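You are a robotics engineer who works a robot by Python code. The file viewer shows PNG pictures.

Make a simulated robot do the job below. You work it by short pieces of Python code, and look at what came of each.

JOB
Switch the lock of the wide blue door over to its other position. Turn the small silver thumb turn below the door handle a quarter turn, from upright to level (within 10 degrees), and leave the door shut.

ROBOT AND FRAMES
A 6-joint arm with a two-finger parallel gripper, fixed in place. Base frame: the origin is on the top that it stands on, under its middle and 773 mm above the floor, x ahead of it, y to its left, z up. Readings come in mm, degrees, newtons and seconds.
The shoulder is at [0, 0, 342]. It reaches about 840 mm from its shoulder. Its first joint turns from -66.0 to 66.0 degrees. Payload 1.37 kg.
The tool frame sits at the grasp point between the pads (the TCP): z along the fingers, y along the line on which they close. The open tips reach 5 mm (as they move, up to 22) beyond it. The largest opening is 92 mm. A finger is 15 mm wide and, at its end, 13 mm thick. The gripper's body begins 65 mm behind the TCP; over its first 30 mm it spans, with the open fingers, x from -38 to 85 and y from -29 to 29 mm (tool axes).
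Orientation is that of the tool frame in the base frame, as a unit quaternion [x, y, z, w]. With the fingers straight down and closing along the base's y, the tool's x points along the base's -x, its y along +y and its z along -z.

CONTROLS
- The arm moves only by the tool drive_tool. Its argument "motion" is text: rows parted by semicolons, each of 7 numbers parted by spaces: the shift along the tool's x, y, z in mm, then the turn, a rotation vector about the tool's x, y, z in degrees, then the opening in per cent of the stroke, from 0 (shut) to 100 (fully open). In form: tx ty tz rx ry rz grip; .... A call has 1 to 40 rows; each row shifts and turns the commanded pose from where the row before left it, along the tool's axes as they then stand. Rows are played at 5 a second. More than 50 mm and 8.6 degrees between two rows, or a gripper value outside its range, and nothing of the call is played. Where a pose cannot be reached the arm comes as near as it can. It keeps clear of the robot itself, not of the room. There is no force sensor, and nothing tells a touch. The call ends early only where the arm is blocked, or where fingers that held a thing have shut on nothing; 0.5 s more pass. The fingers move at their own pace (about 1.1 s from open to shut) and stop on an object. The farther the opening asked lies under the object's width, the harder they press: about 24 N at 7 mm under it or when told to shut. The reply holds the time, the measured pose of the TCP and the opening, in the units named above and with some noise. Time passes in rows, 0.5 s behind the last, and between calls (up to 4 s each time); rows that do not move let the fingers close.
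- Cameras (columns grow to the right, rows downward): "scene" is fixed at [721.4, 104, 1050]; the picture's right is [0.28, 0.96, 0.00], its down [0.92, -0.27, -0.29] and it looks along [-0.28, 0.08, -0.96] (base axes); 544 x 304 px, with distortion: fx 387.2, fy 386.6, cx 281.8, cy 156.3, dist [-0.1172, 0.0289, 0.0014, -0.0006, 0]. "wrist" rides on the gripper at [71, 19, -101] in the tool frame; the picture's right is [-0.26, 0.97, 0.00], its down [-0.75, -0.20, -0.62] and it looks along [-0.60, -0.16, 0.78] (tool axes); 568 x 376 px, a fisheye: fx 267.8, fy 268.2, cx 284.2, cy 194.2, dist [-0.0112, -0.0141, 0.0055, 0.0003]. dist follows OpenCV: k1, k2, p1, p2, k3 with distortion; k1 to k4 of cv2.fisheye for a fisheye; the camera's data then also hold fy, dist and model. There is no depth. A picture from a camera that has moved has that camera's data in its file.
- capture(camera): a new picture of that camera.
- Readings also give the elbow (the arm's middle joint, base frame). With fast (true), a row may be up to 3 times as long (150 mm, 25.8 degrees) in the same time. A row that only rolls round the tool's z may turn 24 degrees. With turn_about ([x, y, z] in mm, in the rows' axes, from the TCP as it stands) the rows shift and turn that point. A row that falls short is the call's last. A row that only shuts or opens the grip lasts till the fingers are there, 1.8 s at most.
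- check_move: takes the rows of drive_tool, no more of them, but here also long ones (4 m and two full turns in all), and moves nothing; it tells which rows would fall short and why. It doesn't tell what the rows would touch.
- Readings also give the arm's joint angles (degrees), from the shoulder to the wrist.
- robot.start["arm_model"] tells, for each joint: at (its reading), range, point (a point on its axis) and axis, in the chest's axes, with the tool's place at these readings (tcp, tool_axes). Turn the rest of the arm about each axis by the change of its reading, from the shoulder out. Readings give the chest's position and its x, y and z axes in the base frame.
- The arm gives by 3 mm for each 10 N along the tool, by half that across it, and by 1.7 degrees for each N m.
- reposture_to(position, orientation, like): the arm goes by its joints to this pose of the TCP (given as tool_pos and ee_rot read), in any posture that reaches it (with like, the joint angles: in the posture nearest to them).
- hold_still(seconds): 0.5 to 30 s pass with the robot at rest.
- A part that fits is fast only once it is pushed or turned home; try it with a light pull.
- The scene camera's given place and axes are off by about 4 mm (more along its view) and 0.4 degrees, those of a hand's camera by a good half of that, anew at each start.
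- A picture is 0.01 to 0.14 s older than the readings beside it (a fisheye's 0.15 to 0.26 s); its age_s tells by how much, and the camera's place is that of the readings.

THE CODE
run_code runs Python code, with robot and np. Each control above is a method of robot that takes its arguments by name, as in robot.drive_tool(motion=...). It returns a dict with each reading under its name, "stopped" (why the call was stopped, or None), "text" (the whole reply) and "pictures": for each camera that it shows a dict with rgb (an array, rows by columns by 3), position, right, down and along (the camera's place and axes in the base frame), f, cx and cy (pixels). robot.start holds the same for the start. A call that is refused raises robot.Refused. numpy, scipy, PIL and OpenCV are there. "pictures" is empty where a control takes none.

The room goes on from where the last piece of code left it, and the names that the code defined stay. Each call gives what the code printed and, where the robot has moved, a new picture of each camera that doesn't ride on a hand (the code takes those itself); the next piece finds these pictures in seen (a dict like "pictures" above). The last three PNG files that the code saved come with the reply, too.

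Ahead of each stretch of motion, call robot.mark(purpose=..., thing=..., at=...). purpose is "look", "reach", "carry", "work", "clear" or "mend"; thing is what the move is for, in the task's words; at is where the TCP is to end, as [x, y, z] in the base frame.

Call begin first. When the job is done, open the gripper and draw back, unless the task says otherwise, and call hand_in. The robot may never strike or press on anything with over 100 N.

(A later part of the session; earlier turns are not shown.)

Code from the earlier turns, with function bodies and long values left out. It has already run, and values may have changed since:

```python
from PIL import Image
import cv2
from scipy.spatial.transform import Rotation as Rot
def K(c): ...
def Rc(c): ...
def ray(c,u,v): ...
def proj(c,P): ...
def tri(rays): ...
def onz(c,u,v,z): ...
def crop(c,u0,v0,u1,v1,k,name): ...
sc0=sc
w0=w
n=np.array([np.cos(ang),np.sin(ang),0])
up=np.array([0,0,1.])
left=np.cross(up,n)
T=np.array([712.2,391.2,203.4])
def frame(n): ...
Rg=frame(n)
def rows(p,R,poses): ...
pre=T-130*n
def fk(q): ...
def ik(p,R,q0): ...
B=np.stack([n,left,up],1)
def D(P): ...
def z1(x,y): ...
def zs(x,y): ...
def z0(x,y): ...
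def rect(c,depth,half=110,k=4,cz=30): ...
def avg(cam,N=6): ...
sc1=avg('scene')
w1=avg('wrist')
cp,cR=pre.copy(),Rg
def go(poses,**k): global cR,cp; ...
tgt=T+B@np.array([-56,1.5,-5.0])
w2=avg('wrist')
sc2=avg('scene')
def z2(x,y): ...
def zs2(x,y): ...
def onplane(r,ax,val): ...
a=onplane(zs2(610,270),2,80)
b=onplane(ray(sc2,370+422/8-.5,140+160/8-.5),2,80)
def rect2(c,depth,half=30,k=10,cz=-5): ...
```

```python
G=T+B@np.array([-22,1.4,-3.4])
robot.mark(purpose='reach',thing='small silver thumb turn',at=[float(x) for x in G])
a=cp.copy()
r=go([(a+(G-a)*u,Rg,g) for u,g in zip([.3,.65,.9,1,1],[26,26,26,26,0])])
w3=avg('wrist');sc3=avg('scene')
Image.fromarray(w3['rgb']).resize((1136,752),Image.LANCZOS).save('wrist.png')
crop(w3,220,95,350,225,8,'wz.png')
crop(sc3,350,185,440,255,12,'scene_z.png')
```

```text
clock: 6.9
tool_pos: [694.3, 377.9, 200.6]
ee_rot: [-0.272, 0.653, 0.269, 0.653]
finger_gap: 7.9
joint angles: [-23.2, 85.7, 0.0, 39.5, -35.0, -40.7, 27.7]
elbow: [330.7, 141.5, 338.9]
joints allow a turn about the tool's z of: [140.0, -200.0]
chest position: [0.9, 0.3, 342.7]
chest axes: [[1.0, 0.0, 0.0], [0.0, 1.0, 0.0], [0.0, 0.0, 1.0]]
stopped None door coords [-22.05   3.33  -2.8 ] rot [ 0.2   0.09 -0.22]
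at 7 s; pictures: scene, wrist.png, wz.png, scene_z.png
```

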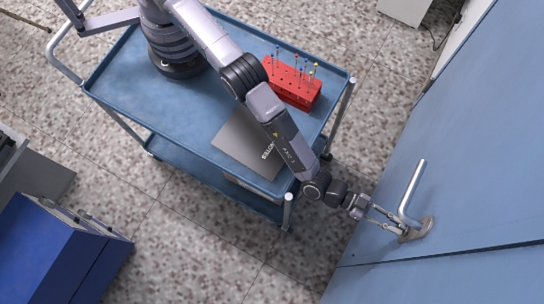

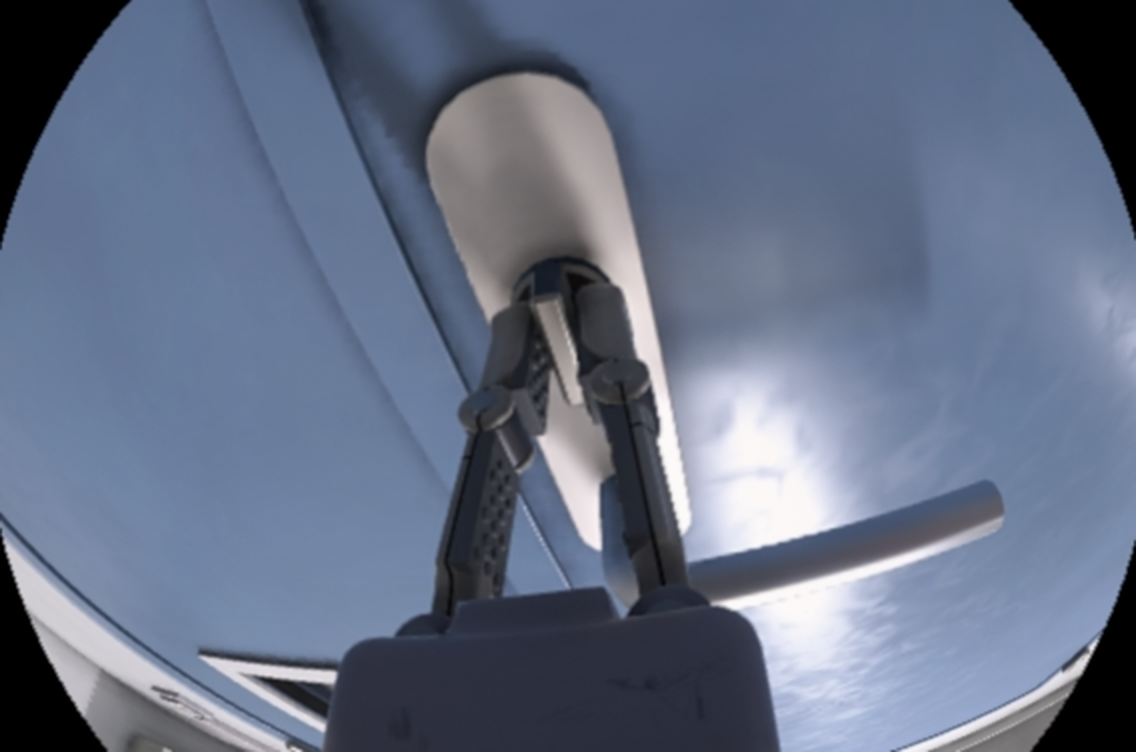

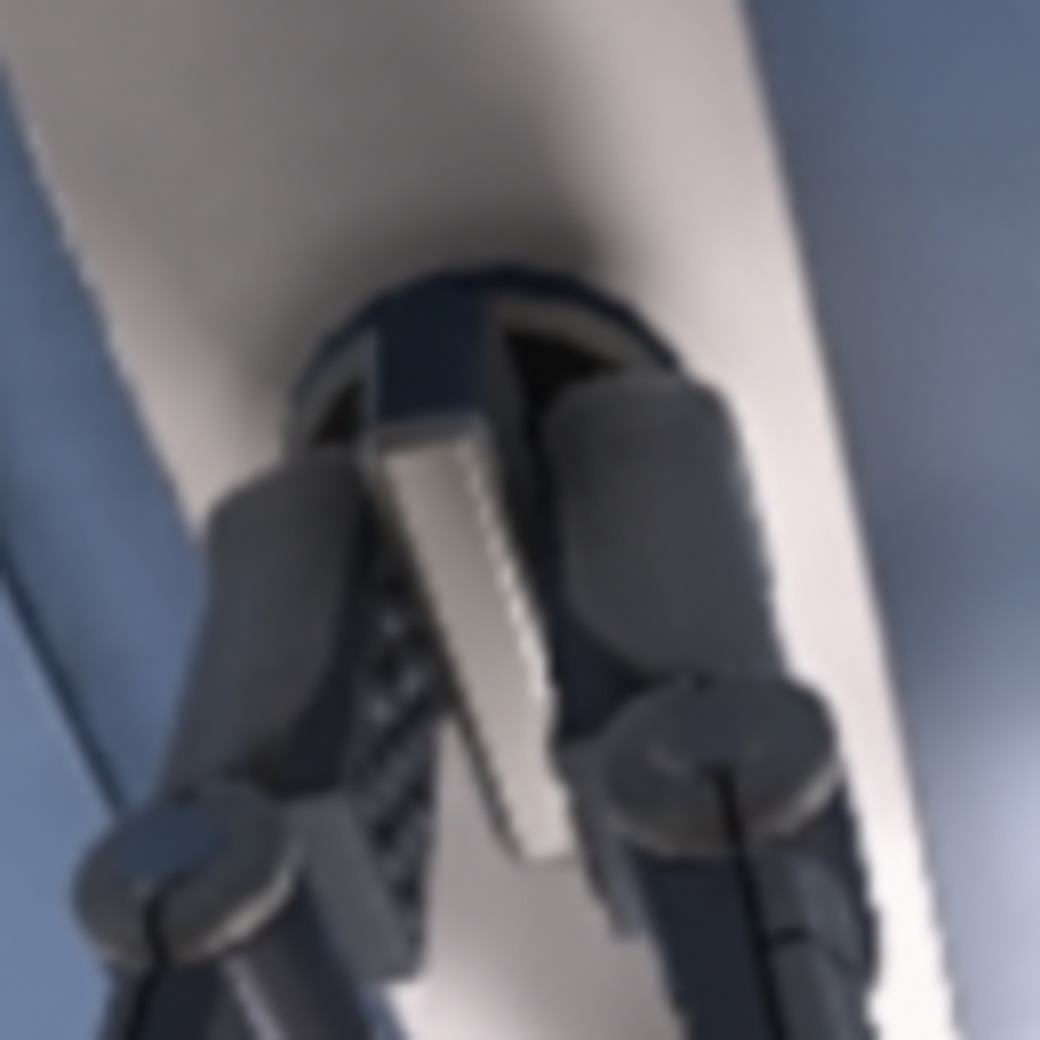

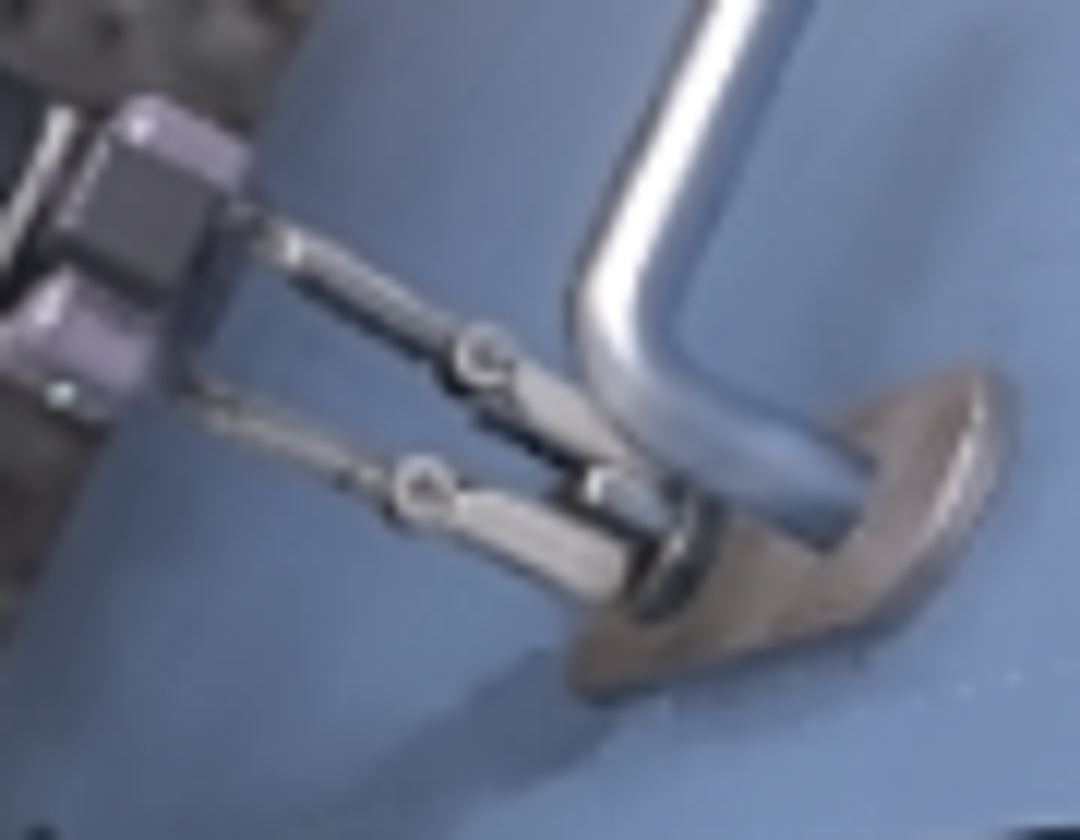

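```python
def Rz(a): return Rg*Rot.from_rotvec([0,0,a],degrees=True)
robot.mark(purpose='work',thing='small silver thumb turn',at=[float(x) for x in G])
r=go([(G,Rz(a),0) for a in (4,8,12)])
w4=avg('wrist');sc4=avg('scene')
Image.fromarray(w4['rgb']).resize((1136,752),Image.LANCZOS).save('wrist.png')
crop(w4,220,95,350,225,8,'wz.png')
crop(sc4,350,185,440,255,12,'scene_z.png')
```

```text
clock: 7.9
tool_pos: [694.3, 378.0, 200.6]
ee_rot: [-0.205, 0.676, 0.339, 0.622]
finger_gap: 7.9
joint angles: [-23.1, 86.0, 0.0, 39.1, -35.5, -40.9, 40.1]
elbow: [331.7, 141.6, 336.9]
joints allow a turn about the tool's z of: [130.0, -210.0]
chest position: [0.9, 0.3, 342.7]
chest axes: [[1.0, 0.0, 0.0], [0.0, 1.0, 0.0], [0.0, 0.0, 1.0]]
stopped None door coords [-21.98   3.4   -2.8 ] rot [-0.28 -0.13 11.72]
at 8 s; pictures: scene, wrist.png, wz.png, scene_z.png
```

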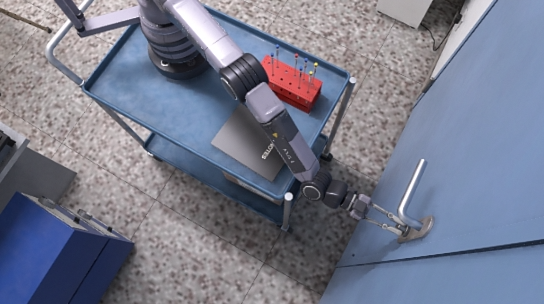

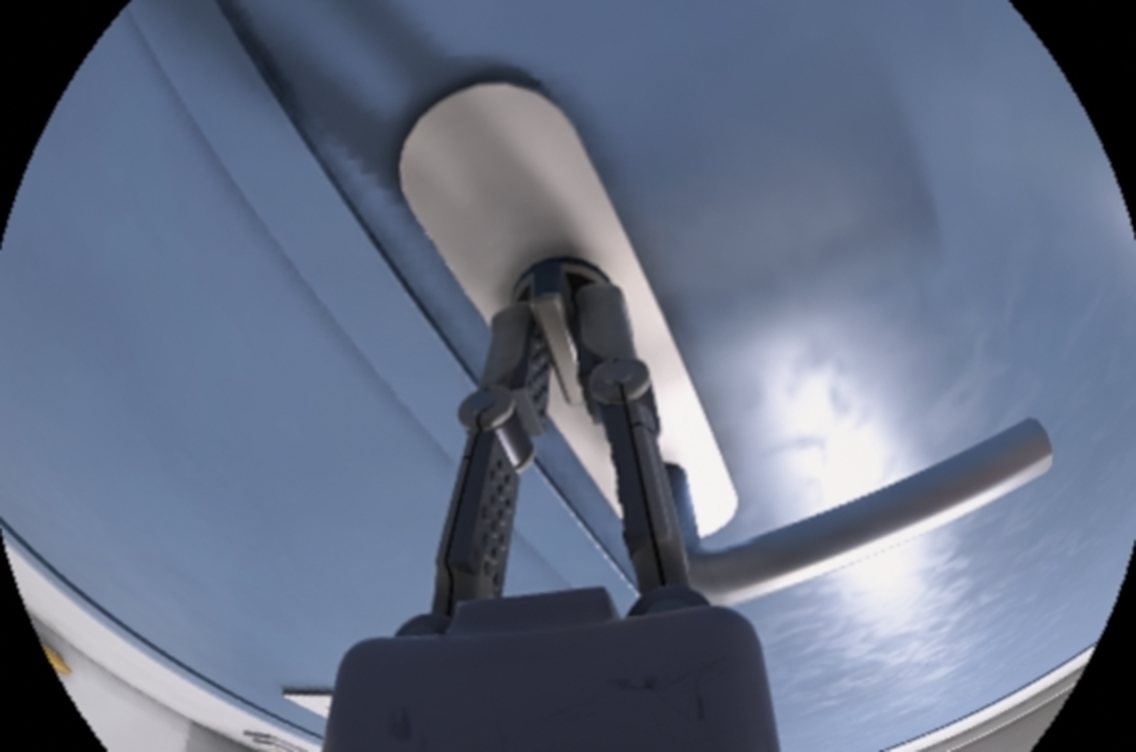

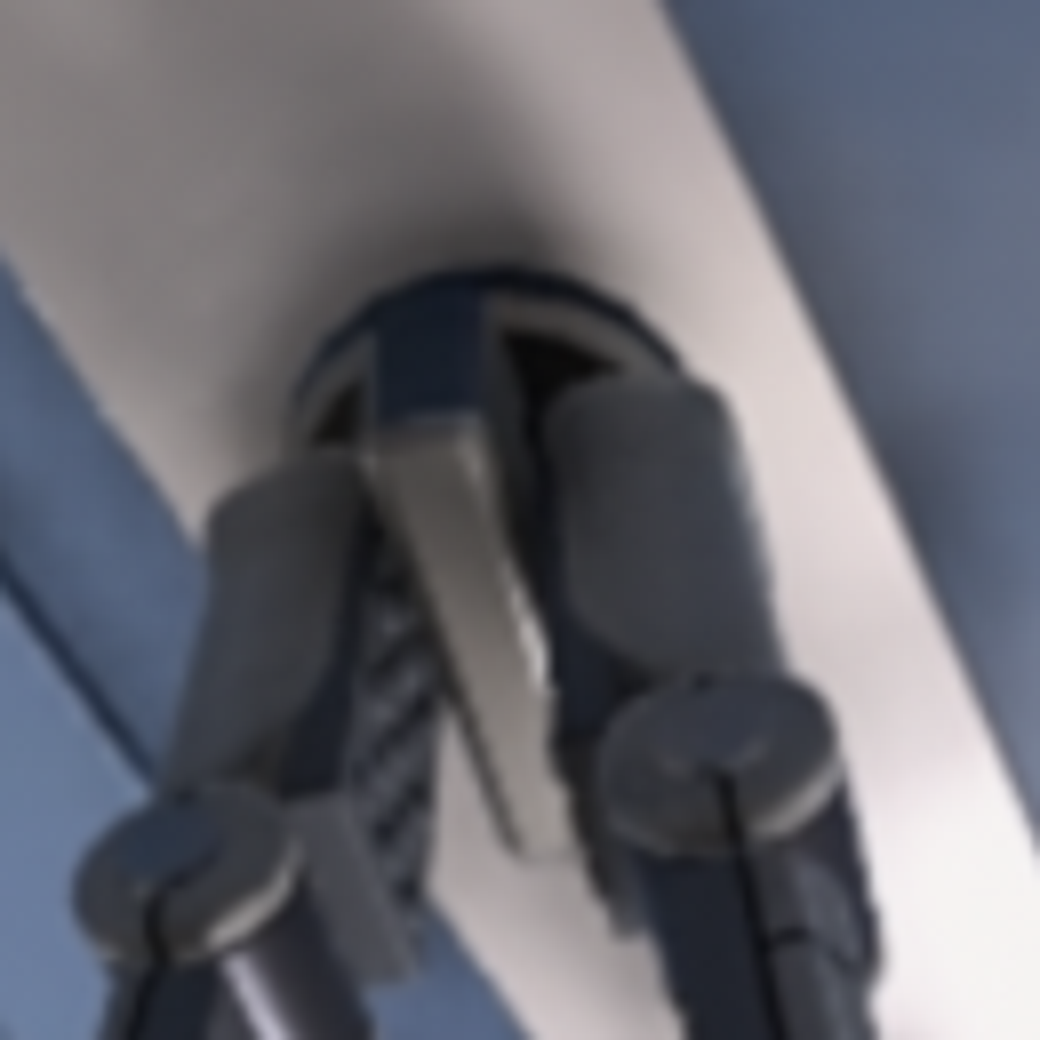

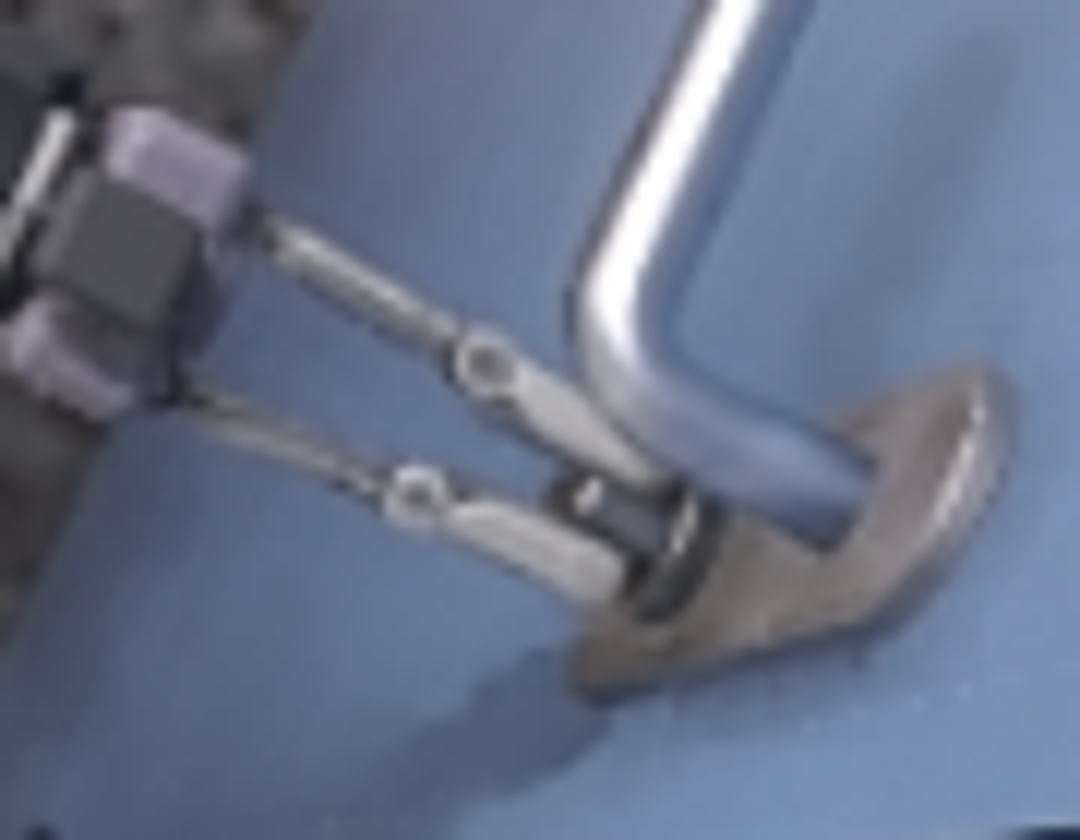

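```python
robot.mark(purpose='work',thing='small silver thumb turn',at=[float(x) for x in G])
r=go([(G,Rz(a),0) for a in (17,25,33,41,49,57,65,73,80,86,90)])
w5=avg('wrist');sc5=avg('scene')
Image.fromarray(w5['rgb']).resize((1136,752),Image.LANCZOS).save('wrist.png')
crop(w5,220,95,350,225,8,'wz.png')
crop(sc5,350,185,440,255,12,'scene_z.png')
```

```text
clock: 10.4
tool_pos: [694.1, 377.5, 200.7]
ee_rot: [0.266, 0.652, 0.657, 0.269]
finger_gap: 7.9
joint angles: [-23.2, 85.8, 0.0, 39.4, -35.1, -41.2, 118.0]
elbow: [331.3, 139.0, 339.3]
joints allow a turn about the tool's z of: [50.0, -290.0]
chest position: [0.9, 0.3, 342.7]
chest axes: [[1.0, 0.0, 0.0001], [0.0, 1.0, 0.0], [-0.0001, 0.0, 1.0]]
stopped None door coords [-22.47   3.19  -2.7 ] rot [-0.63 -0.1  89.93]
at 10 s; pictures: scene, wrist.png, wz.png, scene_z.png
```

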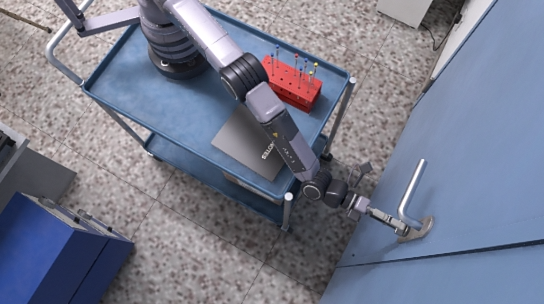

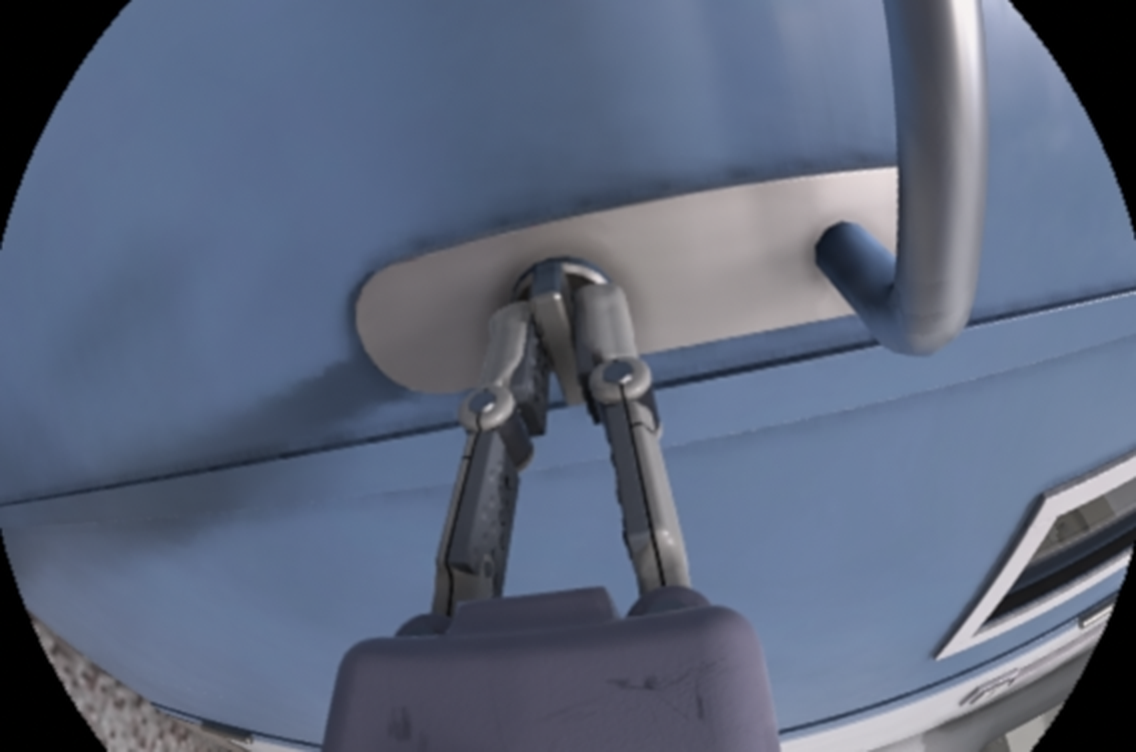

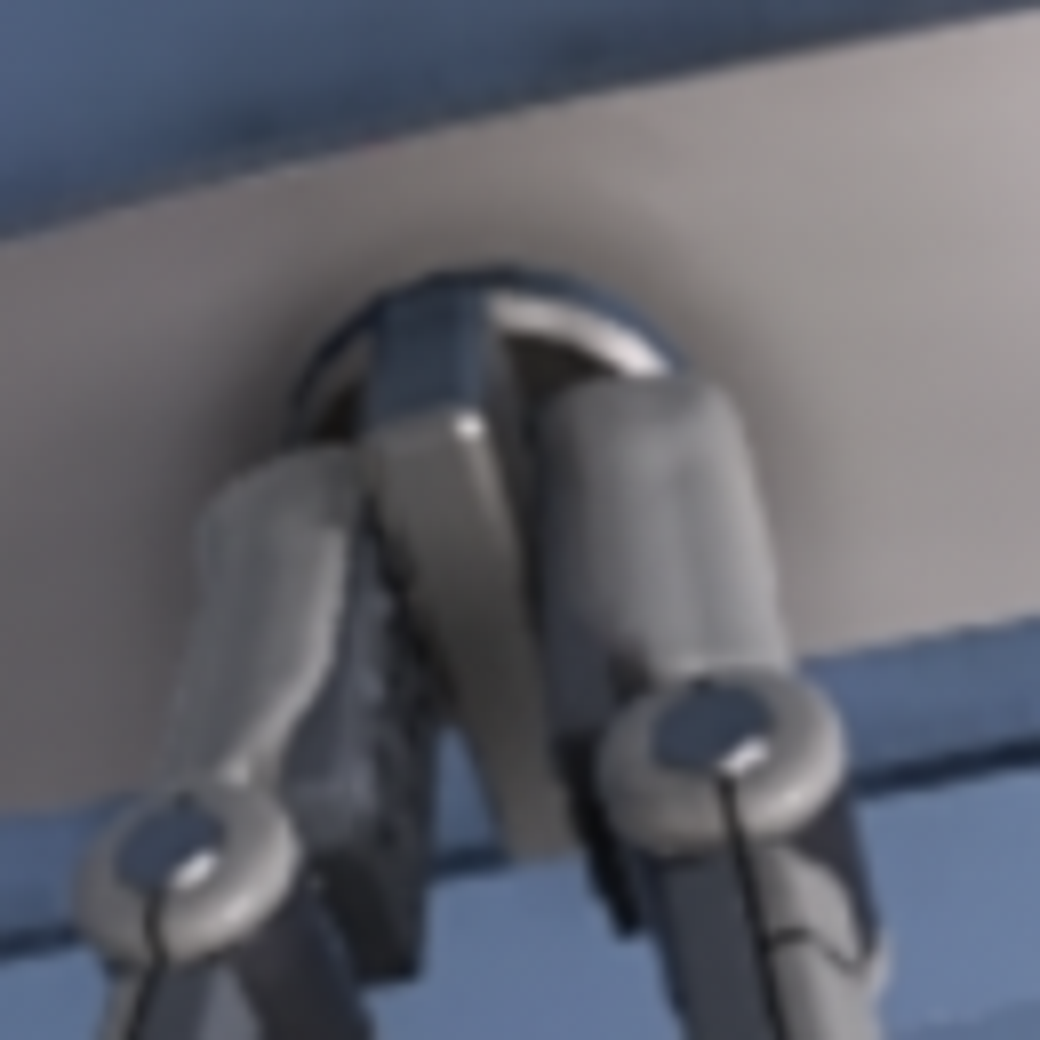

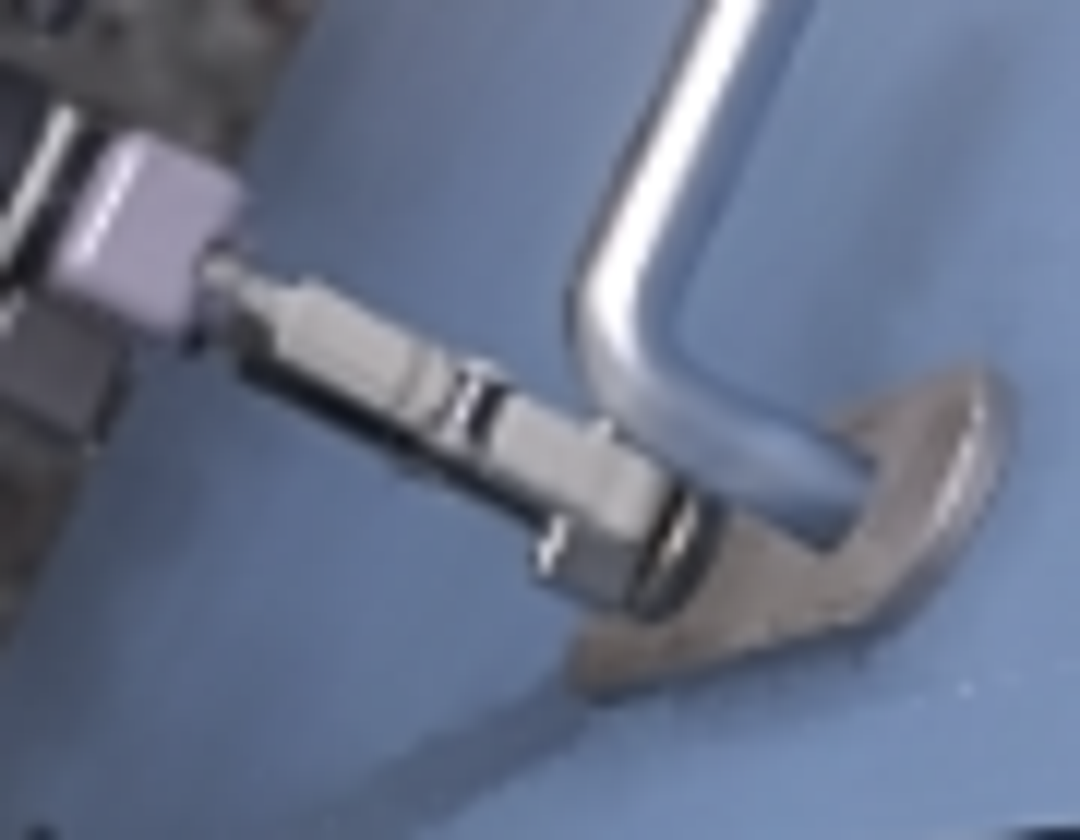

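```python
E=G-120*n
robot.mark(purpose='clear',thing='small silver thumb turn',at=[float(x) for x in E])
r=go([(G-d*n,Rz(90),g) for d,g in [(0,26),(8,26),(26,26),(52,30),(80,55),(104,80),(120,100)]])
w6=avg('wrist');sc6=avg('scene')
Image.fromarray(w6['rgb']).resize((1136,752),Image.LANCZOS).save('wrist.png')
Image.fromarray(rect2(w6,-14,half=40,k=10)).save('rect.png')
Image.fromarray(np.hstack([sc0['rgb'][140:280,360:480],sc6['rgb'][140:280,360:480]])).resize((1440,840),Image.BICUBIC).save('scene_z.png')
```

```text
clock: 12.4
tool_pos: [611.1, 292.2, 201.8]
ee_rot: [0.269, 0.653, 0.654, 0.273]
finger_gap: 92.0
joint angles: [-18.1, 69.4, 0.0, 84.3, -29.5, -66.9, 102.4]
elbow: [329.0, 106.9, 438.7]
joints allow a turn about the tool's z of: [70.0, -270.0]
chest position: [0.9, 0.3, 342.7]
chest axes: [[1.0, 0.0, 0.0], [0.0, 1.0, 0.0], [0.0, 0.0, 1.0]]
stopped None door coords [-141.49    1.98   -1.6 ] rot [ 0.04 -0.35 89.73]
at 12 s; pictures: scene, wrist.png, rect.png, scene_z.png
```

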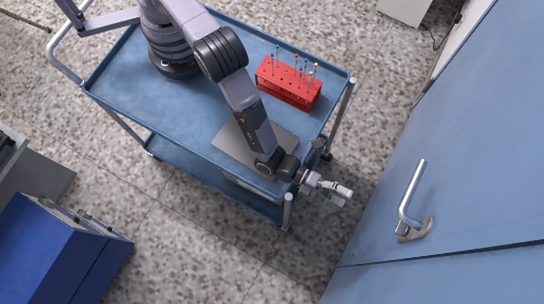

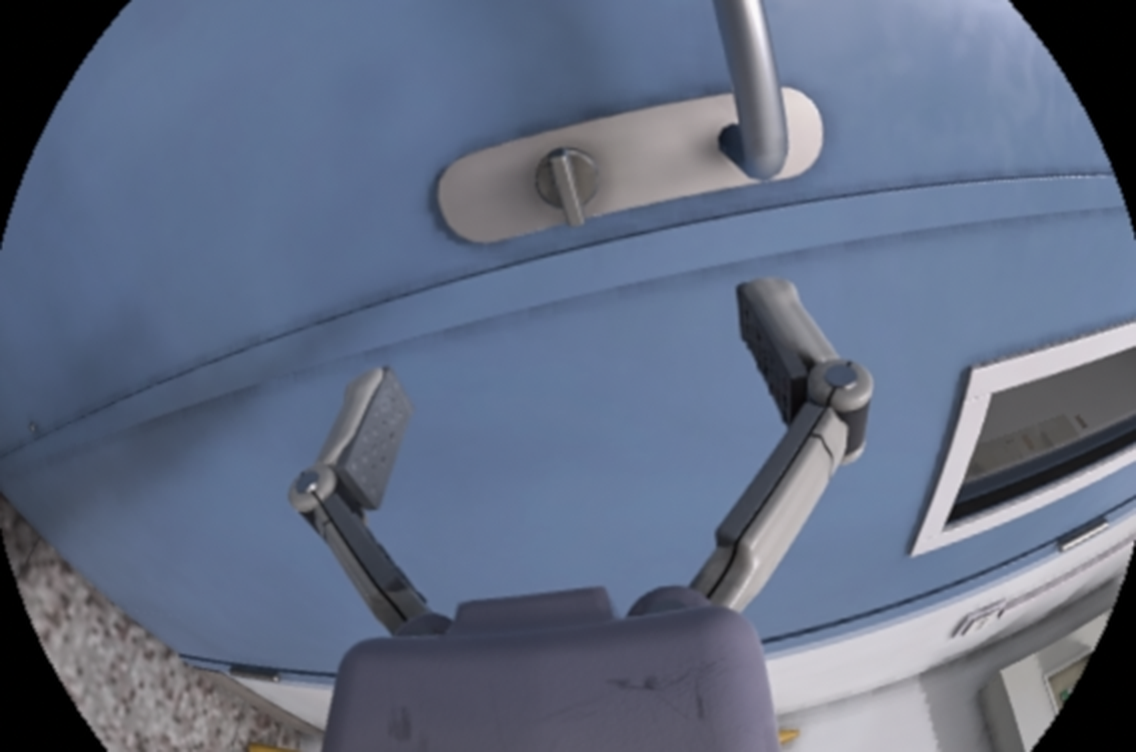

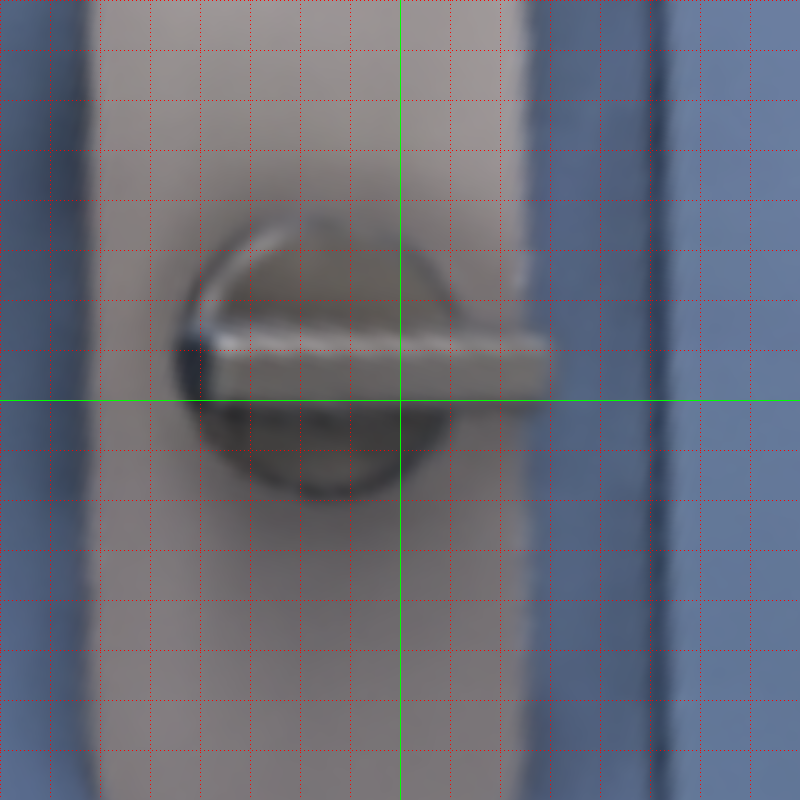

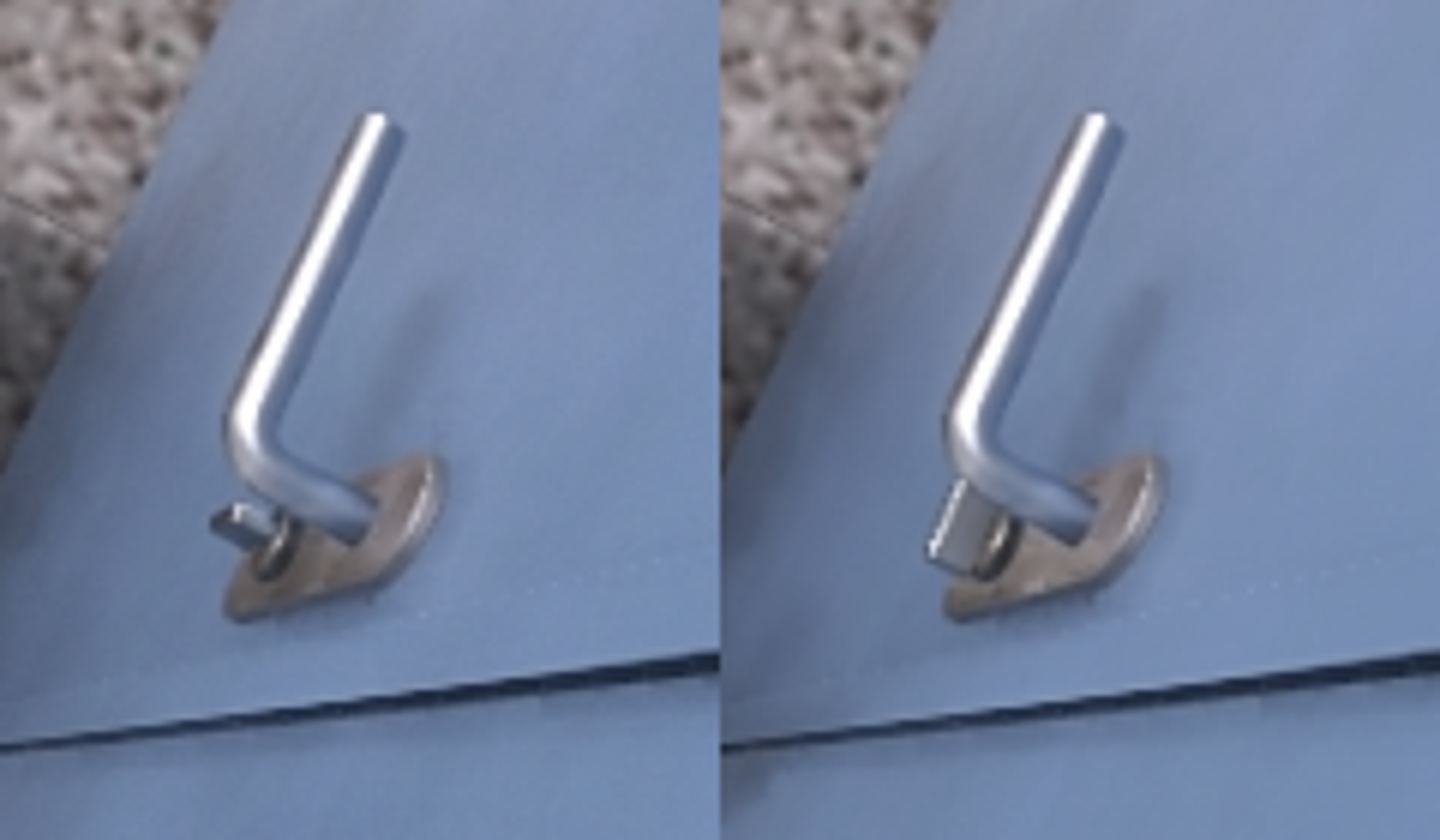

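Request:
hand_in()

```text
Handed in.
```

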